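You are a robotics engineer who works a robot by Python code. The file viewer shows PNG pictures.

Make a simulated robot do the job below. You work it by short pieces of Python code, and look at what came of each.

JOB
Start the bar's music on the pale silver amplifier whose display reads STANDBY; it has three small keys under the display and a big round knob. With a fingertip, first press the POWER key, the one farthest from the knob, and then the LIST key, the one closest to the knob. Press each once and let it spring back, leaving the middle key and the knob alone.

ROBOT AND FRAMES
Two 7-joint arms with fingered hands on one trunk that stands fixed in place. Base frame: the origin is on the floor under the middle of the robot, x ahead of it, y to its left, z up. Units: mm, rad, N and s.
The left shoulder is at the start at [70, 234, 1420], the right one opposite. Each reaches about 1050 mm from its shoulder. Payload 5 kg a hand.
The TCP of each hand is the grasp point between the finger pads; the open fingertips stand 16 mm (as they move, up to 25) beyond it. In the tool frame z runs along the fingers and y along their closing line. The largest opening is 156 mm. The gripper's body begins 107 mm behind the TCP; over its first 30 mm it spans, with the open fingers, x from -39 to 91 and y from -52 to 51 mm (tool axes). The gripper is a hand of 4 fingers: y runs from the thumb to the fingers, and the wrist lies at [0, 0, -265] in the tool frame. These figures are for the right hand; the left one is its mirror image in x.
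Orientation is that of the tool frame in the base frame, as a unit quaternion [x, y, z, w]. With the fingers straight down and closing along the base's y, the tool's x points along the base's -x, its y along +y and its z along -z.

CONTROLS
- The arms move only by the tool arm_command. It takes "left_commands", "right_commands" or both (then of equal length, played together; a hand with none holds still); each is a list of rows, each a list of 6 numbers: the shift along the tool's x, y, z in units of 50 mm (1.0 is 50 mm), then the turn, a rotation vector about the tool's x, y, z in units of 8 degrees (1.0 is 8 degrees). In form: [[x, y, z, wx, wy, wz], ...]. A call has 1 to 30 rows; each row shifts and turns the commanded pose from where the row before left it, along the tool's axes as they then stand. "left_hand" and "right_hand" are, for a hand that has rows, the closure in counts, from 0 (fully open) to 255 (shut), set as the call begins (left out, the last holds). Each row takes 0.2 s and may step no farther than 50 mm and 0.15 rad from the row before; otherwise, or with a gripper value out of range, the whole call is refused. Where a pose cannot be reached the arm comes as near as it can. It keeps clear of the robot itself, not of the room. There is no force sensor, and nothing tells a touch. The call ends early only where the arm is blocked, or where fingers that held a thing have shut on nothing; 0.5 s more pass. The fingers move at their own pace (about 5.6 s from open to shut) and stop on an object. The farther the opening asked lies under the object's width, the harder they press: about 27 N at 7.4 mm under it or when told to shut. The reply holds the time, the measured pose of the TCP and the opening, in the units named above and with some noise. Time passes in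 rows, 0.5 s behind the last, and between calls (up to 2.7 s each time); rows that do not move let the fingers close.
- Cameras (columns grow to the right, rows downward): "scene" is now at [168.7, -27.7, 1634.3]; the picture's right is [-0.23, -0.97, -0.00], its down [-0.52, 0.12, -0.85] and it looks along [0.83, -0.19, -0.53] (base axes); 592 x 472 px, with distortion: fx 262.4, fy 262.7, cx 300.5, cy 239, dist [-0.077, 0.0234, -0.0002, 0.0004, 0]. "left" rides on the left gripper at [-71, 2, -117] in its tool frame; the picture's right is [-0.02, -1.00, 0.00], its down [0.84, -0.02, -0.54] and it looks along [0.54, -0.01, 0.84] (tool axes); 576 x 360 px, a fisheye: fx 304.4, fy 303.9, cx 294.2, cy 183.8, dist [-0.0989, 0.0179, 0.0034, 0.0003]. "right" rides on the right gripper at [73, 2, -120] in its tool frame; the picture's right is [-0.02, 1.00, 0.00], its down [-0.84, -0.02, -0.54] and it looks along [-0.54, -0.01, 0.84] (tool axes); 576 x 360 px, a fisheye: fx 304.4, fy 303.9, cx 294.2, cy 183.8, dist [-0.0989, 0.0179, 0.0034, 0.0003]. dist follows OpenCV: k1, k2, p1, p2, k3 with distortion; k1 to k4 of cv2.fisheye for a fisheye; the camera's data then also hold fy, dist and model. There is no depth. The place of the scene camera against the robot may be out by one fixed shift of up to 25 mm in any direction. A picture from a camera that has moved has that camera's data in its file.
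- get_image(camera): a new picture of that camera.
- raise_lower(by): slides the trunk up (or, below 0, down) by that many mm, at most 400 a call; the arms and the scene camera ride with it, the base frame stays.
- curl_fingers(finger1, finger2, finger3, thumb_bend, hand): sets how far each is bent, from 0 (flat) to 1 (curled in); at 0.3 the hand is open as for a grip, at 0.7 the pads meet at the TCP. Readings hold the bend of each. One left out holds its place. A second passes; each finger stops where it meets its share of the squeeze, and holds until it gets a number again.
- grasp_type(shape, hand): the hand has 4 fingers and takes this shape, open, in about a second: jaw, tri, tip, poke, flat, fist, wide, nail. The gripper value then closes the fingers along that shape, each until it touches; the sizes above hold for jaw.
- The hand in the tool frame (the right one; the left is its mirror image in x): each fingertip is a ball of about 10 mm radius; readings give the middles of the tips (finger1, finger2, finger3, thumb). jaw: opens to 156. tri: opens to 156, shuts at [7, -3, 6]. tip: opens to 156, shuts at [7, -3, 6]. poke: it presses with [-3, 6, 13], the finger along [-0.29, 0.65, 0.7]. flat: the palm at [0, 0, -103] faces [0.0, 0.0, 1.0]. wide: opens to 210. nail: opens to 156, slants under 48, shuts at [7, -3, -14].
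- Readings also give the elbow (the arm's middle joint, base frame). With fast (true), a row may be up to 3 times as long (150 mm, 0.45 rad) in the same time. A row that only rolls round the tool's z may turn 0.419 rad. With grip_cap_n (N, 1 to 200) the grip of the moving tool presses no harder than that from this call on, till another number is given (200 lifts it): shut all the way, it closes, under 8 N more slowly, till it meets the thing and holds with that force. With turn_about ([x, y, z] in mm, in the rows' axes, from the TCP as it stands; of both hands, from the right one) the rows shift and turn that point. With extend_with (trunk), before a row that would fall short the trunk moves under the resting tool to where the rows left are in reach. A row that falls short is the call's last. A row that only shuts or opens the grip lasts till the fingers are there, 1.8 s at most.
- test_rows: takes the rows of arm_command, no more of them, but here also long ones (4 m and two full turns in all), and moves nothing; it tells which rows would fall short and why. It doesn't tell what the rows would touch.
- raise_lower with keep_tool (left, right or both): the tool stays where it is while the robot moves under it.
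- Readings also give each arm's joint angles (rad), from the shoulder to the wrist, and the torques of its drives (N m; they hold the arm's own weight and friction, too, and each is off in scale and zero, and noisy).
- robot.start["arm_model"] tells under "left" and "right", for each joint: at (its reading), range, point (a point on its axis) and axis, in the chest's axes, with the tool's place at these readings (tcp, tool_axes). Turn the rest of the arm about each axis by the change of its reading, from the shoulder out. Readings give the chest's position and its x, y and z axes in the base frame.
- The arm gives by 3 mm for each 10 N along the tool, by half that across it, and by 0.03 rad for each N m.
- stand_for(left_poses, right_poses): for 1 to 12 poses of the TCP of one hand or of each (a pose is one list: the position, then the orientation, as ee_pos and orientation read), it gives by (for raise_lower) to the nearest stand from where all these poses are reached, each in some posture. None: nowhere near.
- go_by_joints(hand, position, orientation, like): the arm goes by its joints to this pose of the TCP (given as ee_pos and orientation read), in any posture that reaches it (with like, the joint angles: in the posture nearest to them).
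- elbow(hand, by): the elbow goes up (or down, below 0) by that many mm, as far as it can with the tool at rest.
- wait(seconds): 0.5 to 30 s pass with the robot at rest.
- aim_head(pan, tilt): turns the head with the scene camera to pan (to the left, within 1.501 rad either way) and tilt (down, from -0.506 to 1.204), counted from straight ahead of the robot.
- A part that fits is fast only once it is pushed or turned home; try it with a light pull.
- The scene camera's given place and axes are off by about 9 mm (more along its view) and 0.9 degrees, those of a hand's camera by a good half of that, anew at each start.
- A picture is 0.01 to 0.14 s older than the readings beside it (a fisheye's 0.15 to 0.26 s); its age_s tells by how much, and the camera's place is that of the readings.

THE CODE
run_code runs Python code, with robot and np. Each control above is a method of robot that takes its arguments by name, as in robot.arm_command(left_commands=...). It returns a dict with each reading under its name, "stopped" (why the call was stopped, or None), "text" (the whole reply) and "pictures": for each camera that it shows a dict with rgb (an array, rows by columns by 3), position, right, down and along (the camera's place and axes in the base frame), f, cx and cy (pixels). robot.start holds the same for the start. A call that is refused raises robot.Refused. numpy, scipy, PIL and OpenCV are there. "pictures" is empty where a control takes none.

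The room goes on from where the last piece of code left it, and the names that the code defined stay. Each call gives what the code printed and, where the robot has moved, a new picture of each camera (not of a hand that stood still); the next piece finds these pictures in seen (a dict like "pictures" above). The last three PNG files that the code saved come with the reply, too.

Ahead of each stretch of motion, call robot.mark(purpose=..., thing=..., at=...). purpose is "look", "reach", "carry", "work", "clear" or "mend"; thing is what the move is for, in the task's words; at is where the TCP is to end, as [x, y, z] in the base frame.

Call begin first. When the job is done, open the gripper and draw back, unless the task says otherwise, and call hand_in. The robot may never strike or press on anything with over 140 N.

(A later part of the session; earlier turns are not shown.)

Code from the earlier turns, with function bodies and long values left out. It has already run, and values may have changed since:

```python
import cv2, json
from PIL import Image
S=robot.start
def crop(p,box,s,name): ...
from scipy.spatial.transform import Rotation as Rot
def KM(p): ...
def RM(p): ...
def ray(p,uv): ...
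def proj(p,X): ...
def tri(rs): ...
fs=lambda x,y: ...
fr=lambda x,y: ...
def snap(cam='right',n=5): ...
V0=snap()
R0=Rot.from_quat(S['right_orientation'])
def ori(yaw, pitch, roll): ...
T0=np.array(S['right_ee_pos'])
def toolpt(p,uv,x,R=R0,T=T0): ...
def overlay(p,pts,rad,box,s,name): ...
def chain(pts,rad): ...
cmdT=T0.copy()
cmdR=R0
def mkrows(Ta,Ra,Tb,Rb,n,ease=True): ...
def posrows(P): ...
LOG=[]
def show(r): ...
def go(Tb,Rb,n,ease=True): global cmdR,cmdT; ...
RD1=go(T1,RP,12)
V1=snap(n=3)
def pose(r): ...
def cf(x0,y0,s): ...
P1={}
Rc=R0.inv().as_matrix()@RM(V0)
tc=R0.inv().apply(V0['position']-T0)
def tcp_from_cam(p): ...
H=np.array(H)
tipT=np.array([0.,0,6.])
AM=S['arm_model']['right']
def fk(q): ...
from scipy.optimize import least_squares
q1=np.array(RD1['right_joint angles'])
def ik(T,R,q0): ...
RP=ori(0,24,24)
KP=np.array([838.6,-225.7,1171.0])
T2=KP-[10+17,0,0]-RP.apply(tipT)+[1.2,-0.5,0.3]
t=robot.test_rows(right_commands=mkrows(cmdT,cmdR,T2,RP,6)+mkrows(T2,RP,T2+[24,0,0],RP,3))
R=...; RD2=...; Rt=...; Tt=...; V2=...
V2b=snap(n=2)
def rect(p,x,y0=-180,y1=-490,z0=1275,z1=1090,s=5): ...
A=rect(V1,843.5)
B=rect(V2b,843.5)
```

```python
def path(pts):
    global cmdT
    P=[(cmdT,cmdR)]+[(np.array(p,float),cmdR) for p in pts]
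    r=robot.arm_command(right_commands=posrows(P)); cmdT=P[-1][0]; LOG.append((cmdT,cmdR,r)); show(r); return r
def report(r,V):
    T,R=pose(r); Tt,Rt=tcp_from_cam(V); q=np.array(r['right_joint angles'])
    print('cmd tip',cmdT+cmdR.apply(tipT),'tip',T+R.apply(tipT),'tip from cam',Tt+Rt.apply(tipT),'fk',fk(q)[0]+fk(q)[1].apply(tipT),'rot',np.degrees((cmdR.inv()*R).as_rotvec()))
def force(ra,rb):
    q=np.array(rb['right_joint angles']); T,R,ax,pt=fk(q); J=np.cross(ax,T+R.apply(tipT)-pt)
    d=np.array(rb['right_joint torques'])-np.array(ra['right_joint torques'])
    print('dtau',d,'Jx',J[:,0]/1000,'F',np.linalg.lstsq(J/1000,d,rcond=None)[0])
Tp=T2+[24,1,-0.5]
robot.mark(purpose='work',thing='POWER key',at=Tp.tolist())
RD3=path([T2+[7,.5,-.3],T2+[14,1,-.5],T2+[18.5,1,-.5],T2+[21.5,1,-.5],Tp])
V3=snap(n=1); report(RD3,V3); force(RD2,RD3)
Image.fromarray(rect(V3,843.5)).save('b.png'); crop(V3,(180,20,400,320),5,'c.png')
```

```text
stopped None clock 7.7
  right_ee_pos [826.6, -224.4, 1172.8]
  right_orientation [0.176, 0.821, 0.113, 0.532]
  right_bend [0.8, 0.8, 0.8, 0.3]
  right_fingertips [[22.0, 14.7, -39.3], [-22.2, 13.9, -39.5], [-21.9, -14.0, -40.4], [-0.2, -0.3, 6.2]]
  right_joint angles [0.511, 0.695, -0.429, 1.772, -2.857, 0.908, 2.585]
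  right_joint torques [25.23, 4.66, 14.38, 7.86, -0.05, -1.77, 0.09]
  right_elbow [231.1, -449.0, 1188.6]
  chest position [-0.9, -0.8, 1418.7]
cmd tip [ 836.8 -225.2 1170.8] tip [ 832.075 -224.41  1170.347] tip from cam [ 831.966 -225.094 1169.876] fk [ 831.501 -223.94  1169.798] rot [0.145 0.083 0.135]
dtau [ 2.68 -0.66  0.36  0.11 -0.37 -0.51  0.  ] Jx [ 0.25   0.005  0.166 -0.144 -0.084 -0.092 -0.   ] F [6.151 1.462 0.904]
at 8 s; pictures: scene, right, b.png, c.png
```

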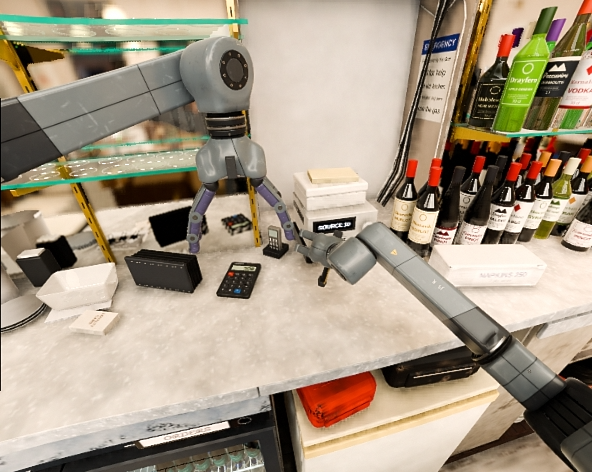

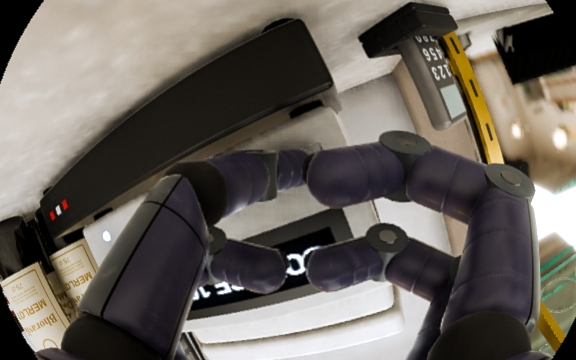

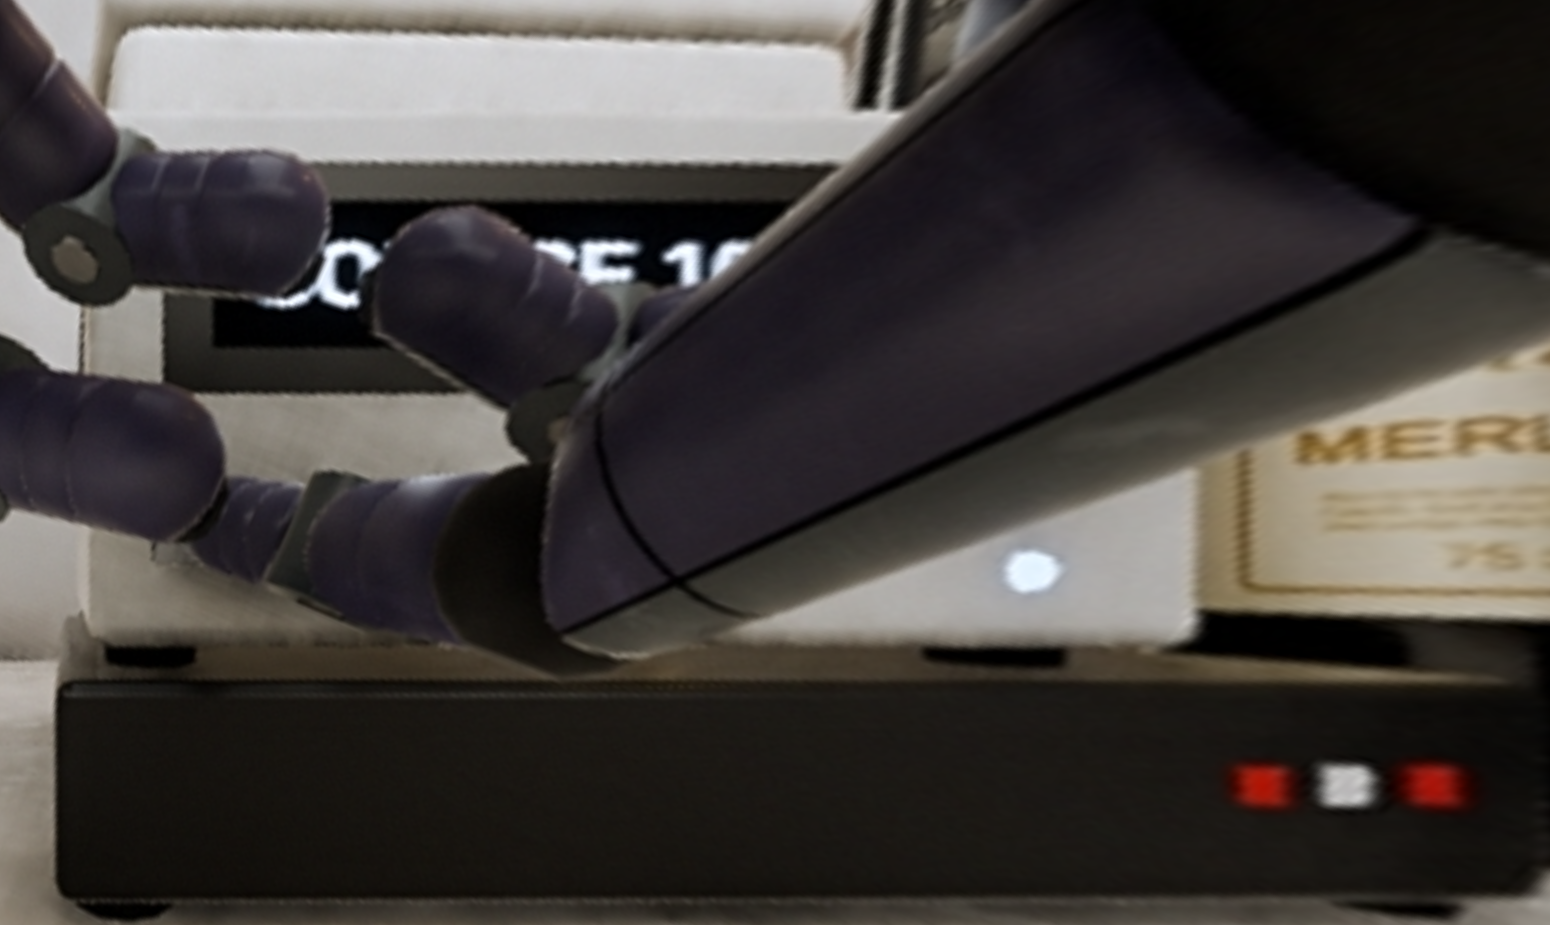

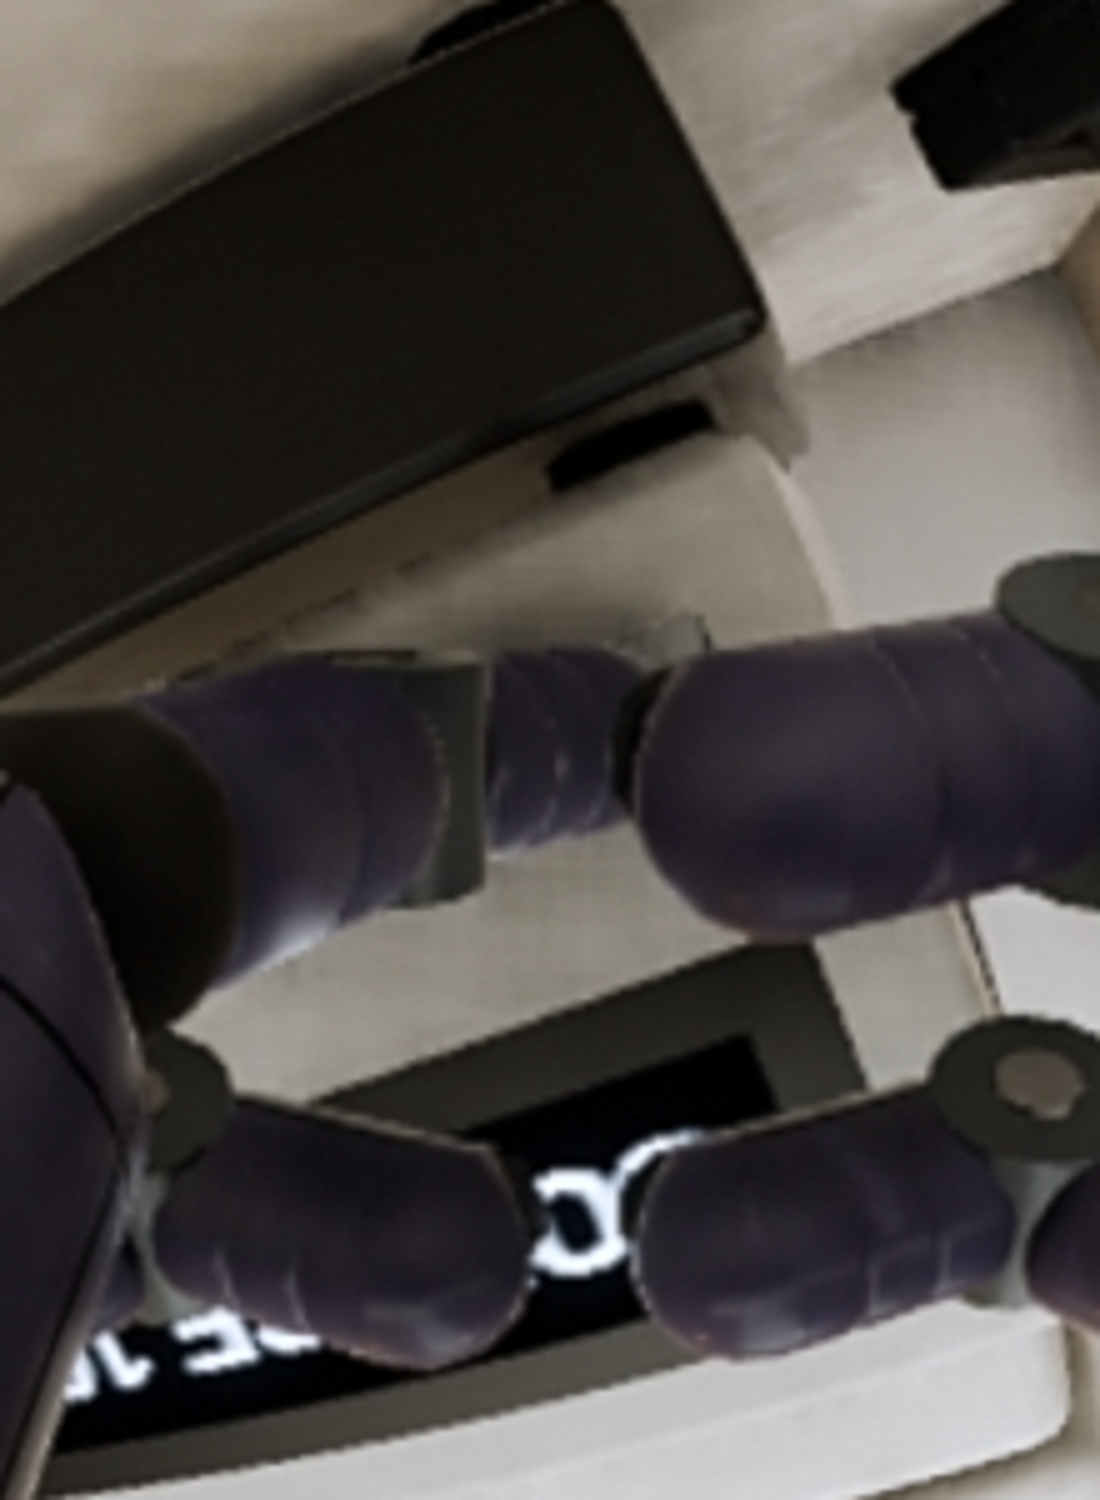

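```python
robot.mark(purpose='clear',thing='POWER key',at=(Tp+[-20,0,0]).tolist())
RD4=path([Tp+[-8,0,0],Tp+[-20,0,0]])
Tl=Tp+[0,-84.8,0]
robot.mark(purpose='reach',thing='LIST key',at=(Tl+[-18,0,0]).tolist())
RD5=path([Tp+[-23,-12,0],Tp+[-25,-34,0],Tp+[-25,-58,0],Tp+[-22,-77,0],Tl+[-18,0,0]])
V5=snap(n=1); report(RD5,V5)
Image.fromarray(rect(V5,843.5)).save('b.png')
SC=snap('scene',1); crop(SC,(280,175,420,295),8,'c.png')
```

```text
stopped None clock 9.2
  right_ee_pos [810.7, -225.1, 1173.6]
  right_orientation [0.176, 0.821, 0.113, 0.532]
  right_bend [0.8, 0.8, 0.8, 0.3]
  right_fingertips [[22.0, 14.7, -39.3], [-22.2, 13.9, -39.5], [-21.9, -14.0, -40.4], [-0.2, -0.3, 6.2]]
  right_joint angles [0.483, 0.74, -0.433, 1.833, -2.859, 0.92, 2.628]
  right_joint torques [22.38, 5.25, 13.87, 7.89, 0.31, -1.05, 0.07]
  right_elbow [221.0, -462.1, 1195.1]
  chest position [-0.4, -0.3, 1420.3]
stopped None clock 11.0
  right_ee_pos [812.4, -309.8, 1172.5]
  right_orientation [0.176, 0.821, 0.113, 0.532]
  right_bend [0.8, 0.8, 0.8, 0.3]
  right_fingertips [[22.0, 14.7, -39.3], [-22.2, 13.9, -39.5], [-21.9, -14.0, -40.4], [-0.2, -0.3, 6.2]]
  right_joint angles [0.433, 0.897, -0.361, 1.775, -2.67, 0.782, 2.552]
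  right_joint torques [20.96, 8.77, 15.62, 7.35, 0.4, -1.13, 0.19]
  right_elbow [194.4, -498.7, 1224.9]
  chest position [0.5, -0.3, 1418.9]
cmd tip [ 818.8 -310.  1170.8] tip [ 817.875 -309.81  1170.047] tip from cam [ 818.274 -309.172 1171.611] fk [ 816.854 -308.693 1171.782] rot [0.145 0.083 0.135]
at 11 s; pictures: scene, right, b.png, c.png
```

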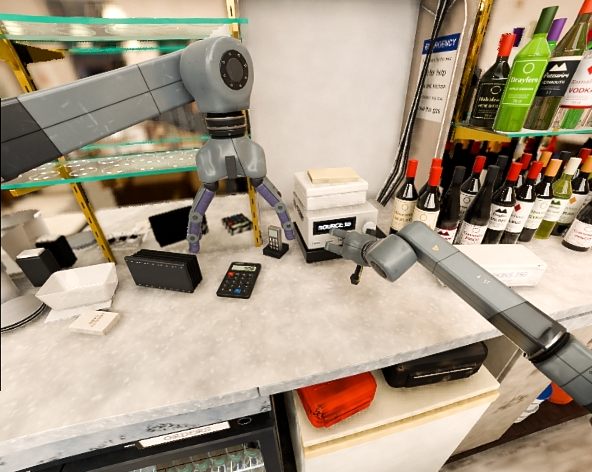

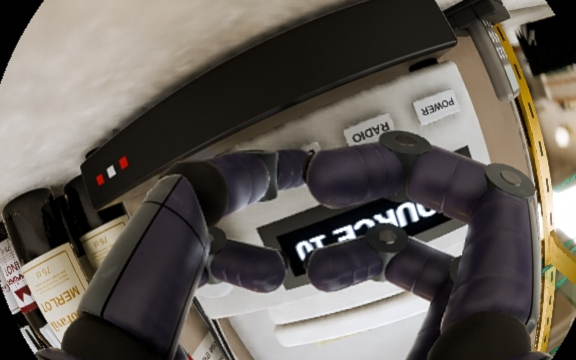

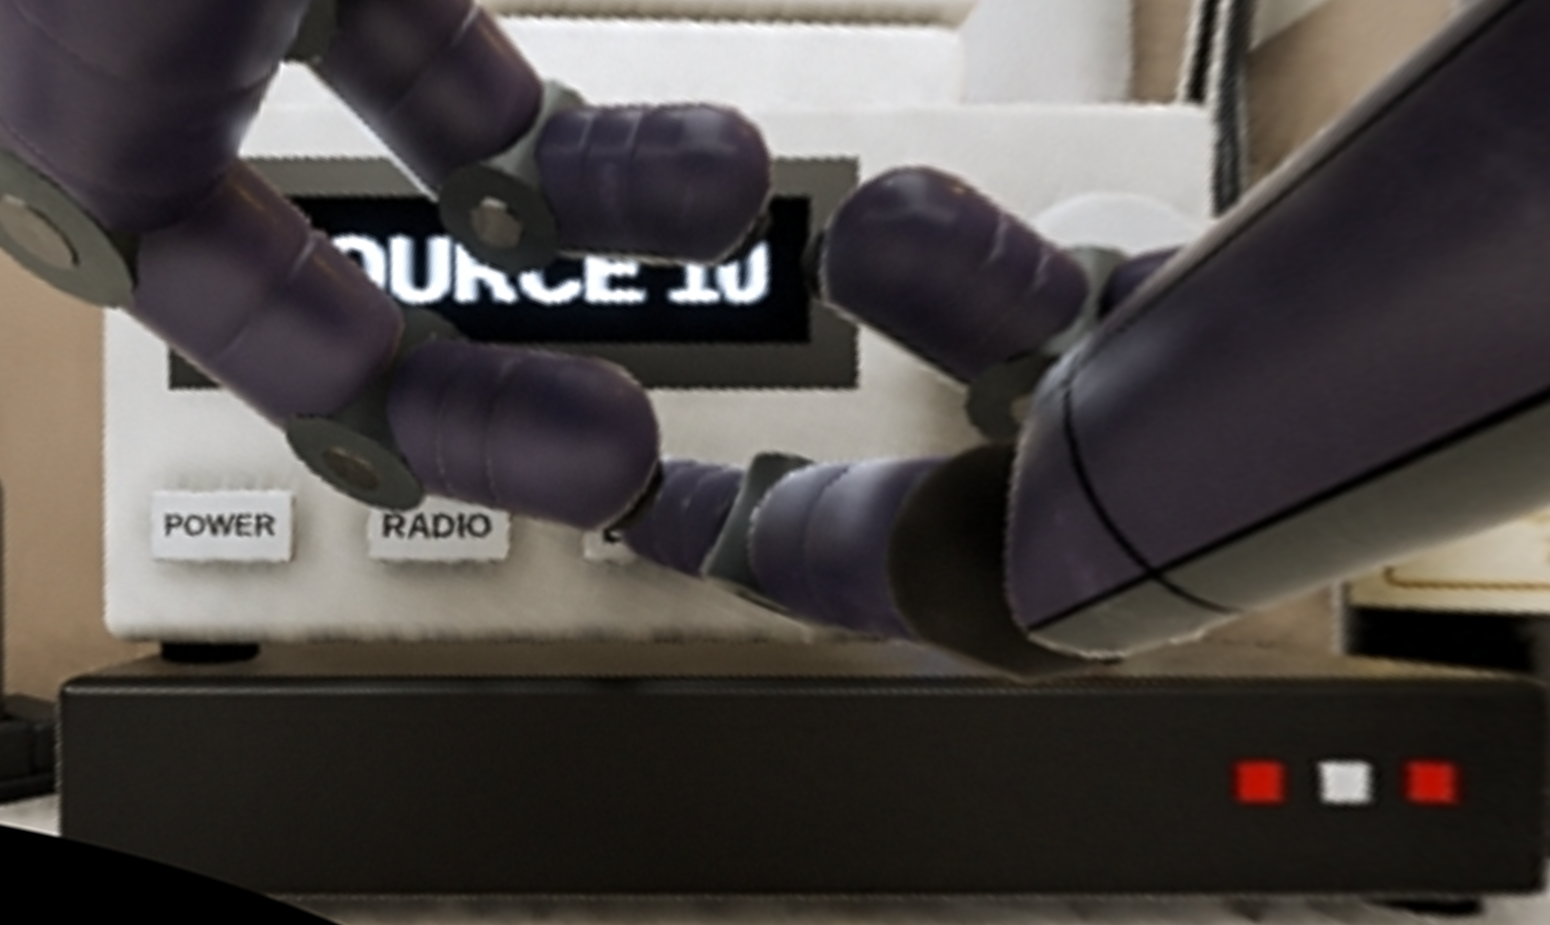

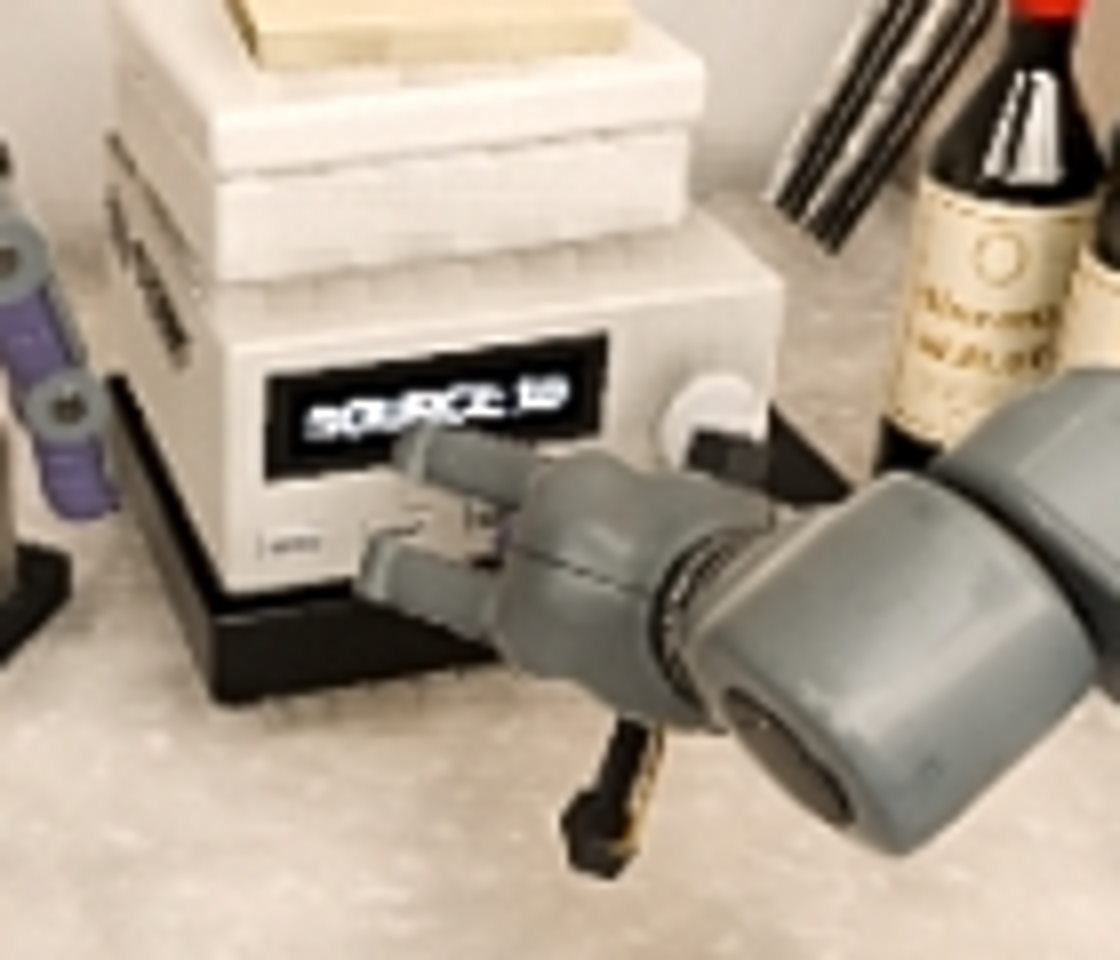

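```python
Tl2=Tl+[-0.4,0,-0.3]
robot.mark(purpose='work',thing='LIST key',at=Tl2.tolist())
RD6=path([Tl2+[-11,0,0],Tl2+[-5.5,0,0],Tl2+[-2.5,0,0],Tl2])
V6=snap(n=1); report(RD6,V6); force(RD5,RD6)
Image.fromarray(rect(V6,843.5)).save('b.png')
SC=snap('scene',1); crop(SC,(280,175,420,295),8,'c.png')
```

```text
stopped None clock 12.1
  right_ee_pos [826.6, -308.0, 1172.6]
  right_orientation [0.176, 0.821, 0.114, 0.531]
  right_bend [0.8, 0.8, 0.8, 0.31]
  right_fingertips [[22.0, 14.7, -39.3], [-22.2, 13.9, -39.5], [-21.9, -14.0, -40.4], [-0.2, -0.3, 6.2]]
  right_joint angles [0.471, 0.86, -0.379, 1.721, -2.669, 0.773, 2.517]
  right_joint torques [24.51, 8.53, 16.18, 7.04, 0.13, -1.82, 0.1]
  right_elbow [202.9, -493.0, 1223.0]
  chest position [-1.7, 0.0, 1419.4]
cmd tip [ 836.4 -310.  1170.5] tip [ 832.072 -307.998 1170.14 ] tip from cam [ 832.565 -307.423 1169.829] fk [ 832.116 -307.374 1169.546] rot [0.071 0.197 0.209]
dtau [ 3.55 -0.24  0.56 -0.31 -0.27 -0.69 -0.09] Jx [ 0.25  -0.034  0.147 -0.115 -0.065 -0.096 -0.   ] F [8.584 0.827 0.856]
at 12 s; pictures: scene, right, b.png, c.png
```

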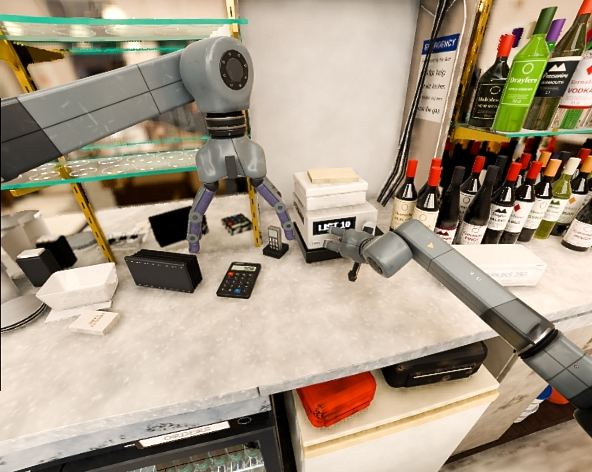

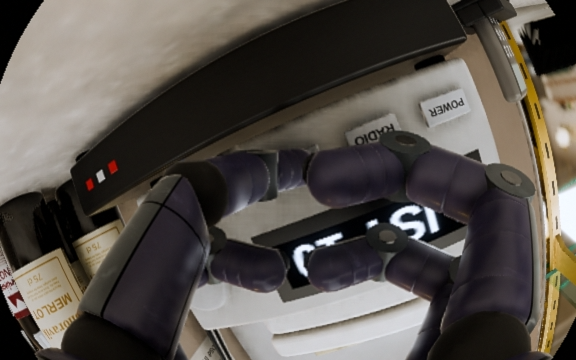

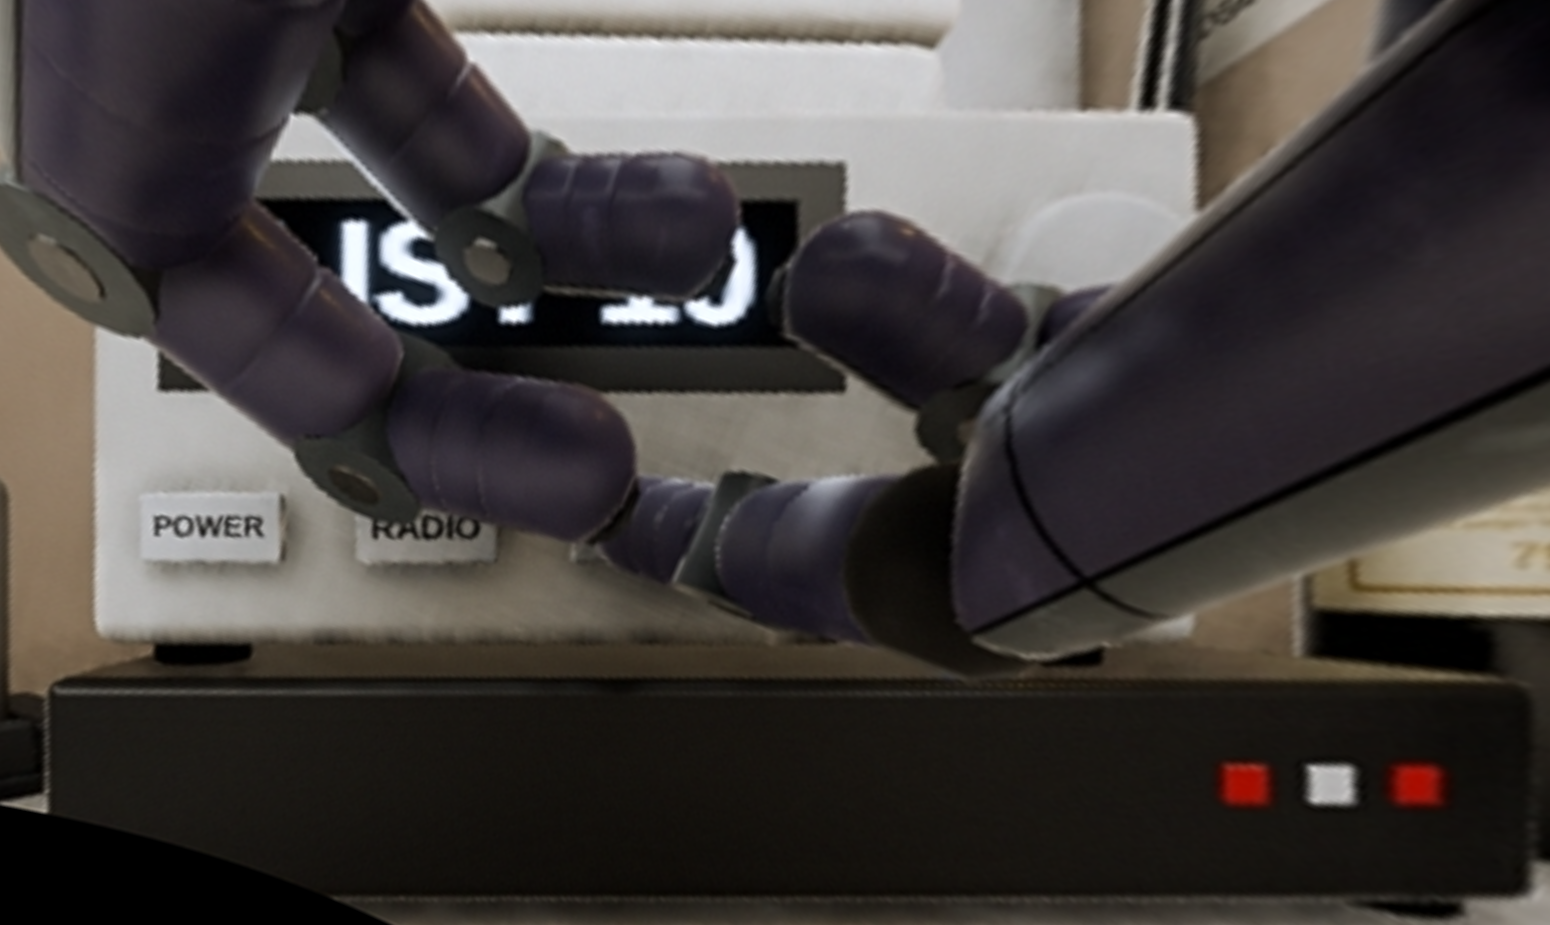

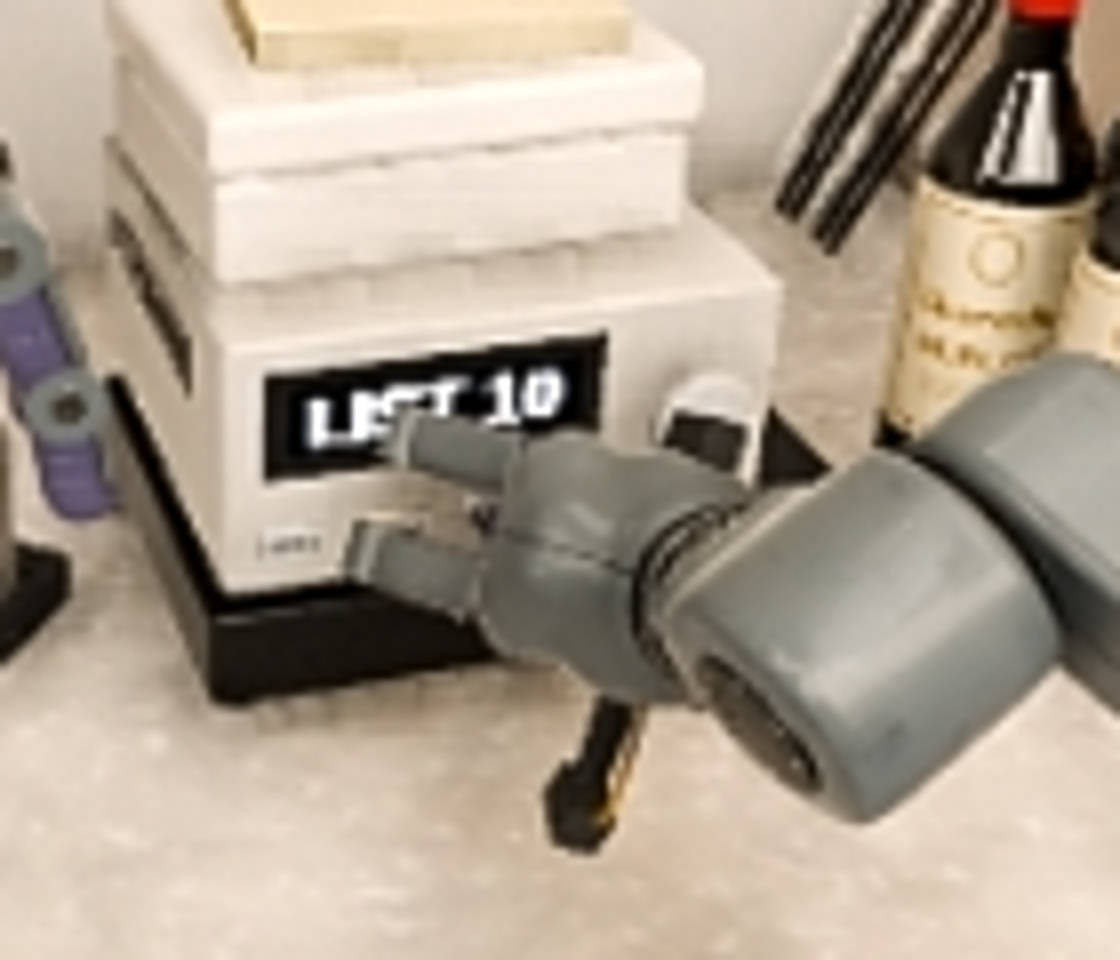

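```python
pts=[Tl2+d for d in np.array([[-10,0,0],[-32,0,2],[-65,-3,14],[-102,-8,36],[-135,-13,60],[-152,-15,73]])]
t=robot.test_rows(right_commands=posrows([(cmdT,cmdR)]+[(p,cmdR) for p in pts])); print(t['text'])
robot.mark(purpose='clear',thing='LIST key',at=pts[-1].tolist())
RD7=path(pts)
r=robot.grasp_type(shape='jaw',hand='right'); show(r); print(r['right_finger_gap'])
V7=snap(n=2); Image.fromarray(rect(V7,843.5)).save('b.png')
SC=snap('scene',2); crop(SC,(0,0,592,472),2,'c.png')
```

```text
every row is in reach
right fingertips at the last pose, as now bent (base frame): [[636.0, -302.0, 1248.0], [651.0, -320.0, 1285.0], [647.0, -346.0, 1275.0], [683.0, -324.0, 1243.0]]
stopped None clock 14.2
  right_ee_pos [677.2, -325.5, 1244.8]
  right_orientation [0.172, 0.822, 0.111, 0.531]
  right_bend [0.8, 0.8, 0.8, 0.3]
  right_fingertips [[22.0, 14.7, -39.3], [-22.2, 13.9, -39.5], [-21.9, -14.0, -40.4], [0.3, -0.8, 7.0]]
  right_joint angles [-0.106, 1.086, 0.199, 2.21, -2.52, 0.902, 2.597]
  right_joint torques [12.85, 12.76, 14.73, 4.58, 0.31, -1.23, 0.1]
  right_elbow [86.1, -547.7, 1259.3]
  chest position [0.4, -0.8, 1419.2]
stopped None clock 15.1
  right_ee_pos [677.6, -325.4, 1244.8]
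  right_orientation [0.172, 0.822, 0.112, 0.531]
  right_bend [0.33, 0.33, 0.33, 0.3]
  right_fingertips [[21.5, 81.5, 6.4], [-22.9, 82.3, 7.1], [-22.2, -81.9, 6.4], [20.4, -83.6, 8.7]]
  right_joint angles [-0.106, 1.086, 0.197, 2.21, -2.52, 0.904, 2.597]
  right_joint torques [12.69, 12.48, 14.69, 4.8, 0.21, -1.2, 0.12]
  right_elbow [86.1, -547.7, 1259.3]
  chest position [0.7, -0.7, 1419.2]
153.1
at 15 s; pictures: scene, right, b.png, c.png
```

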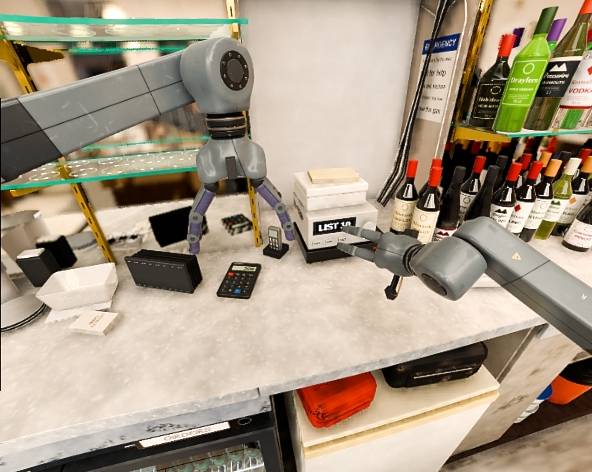

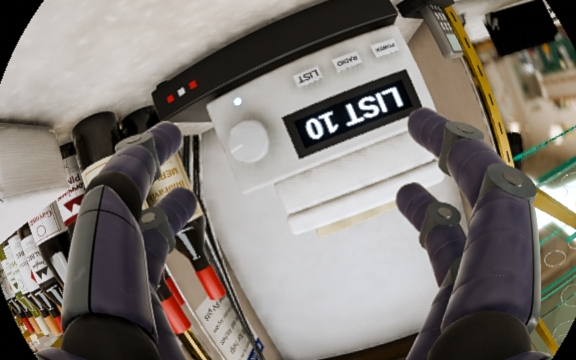

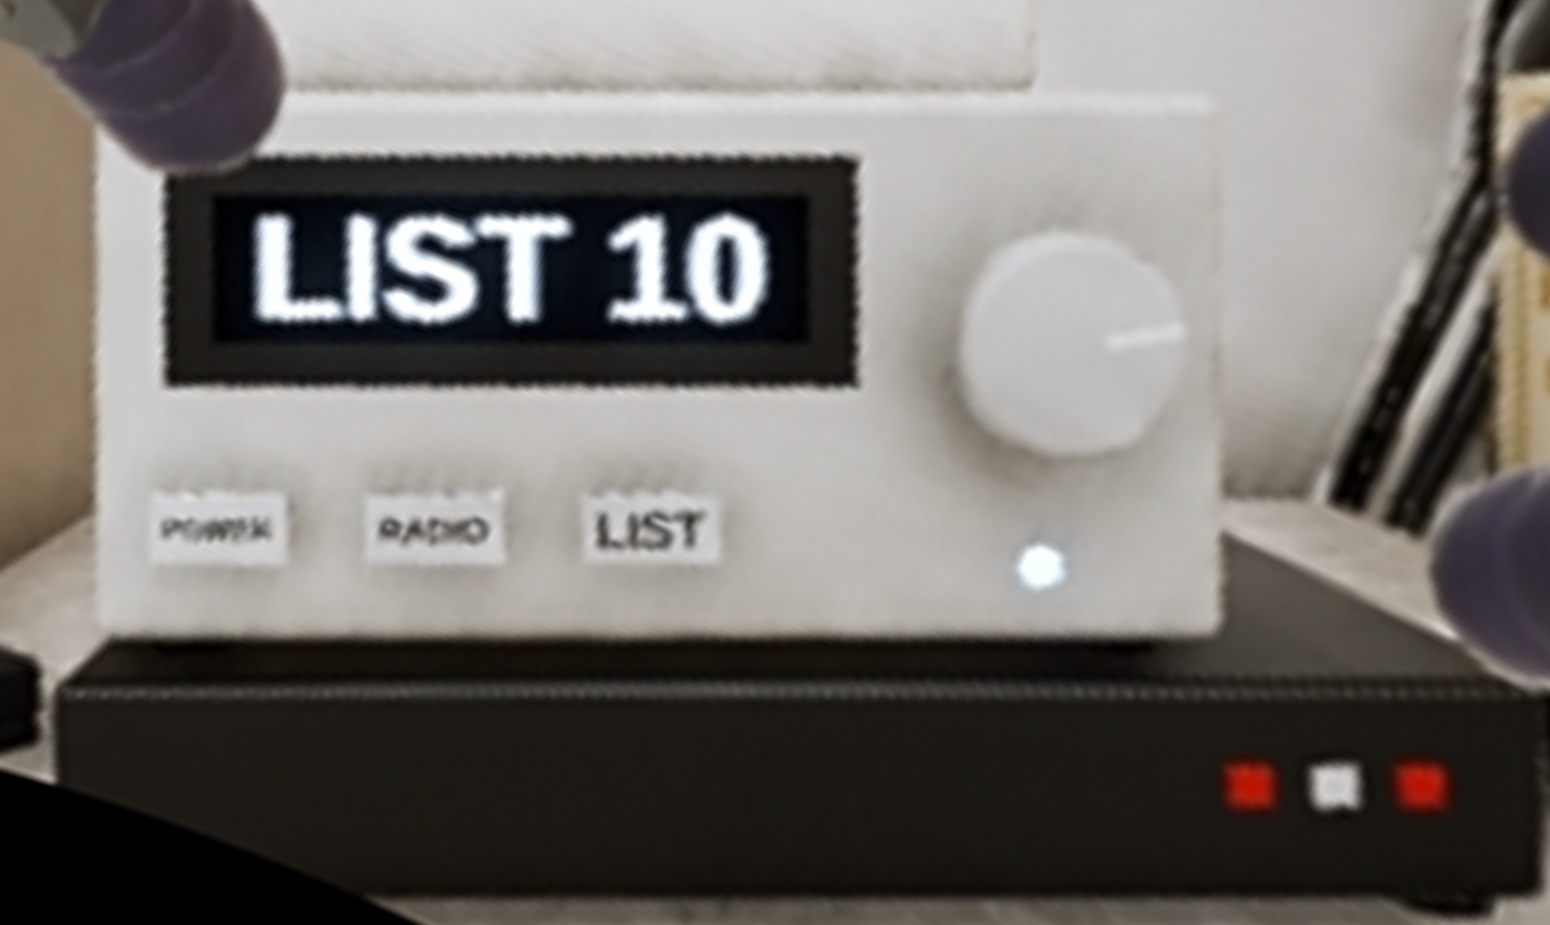

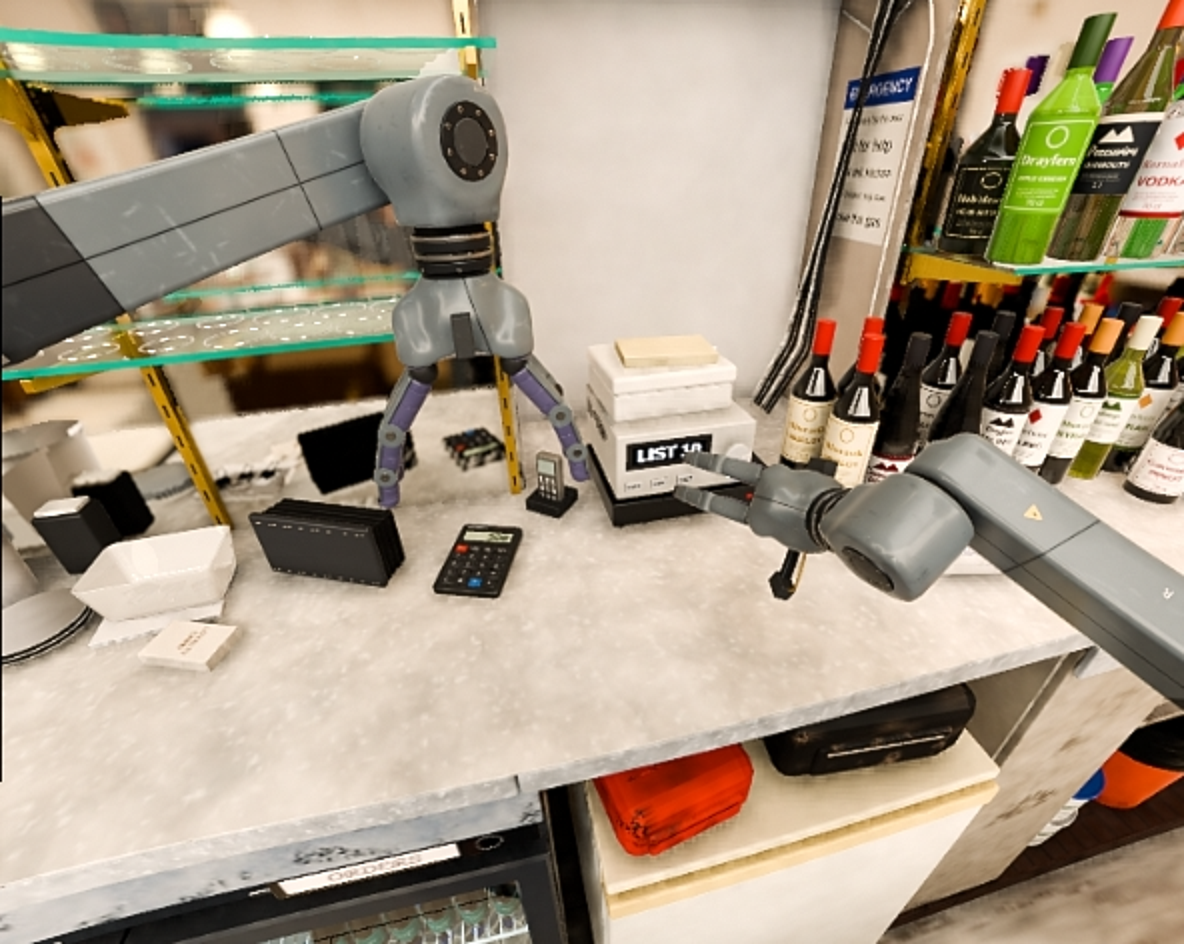

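Request:
hand_in()

```text
Handed in.
```

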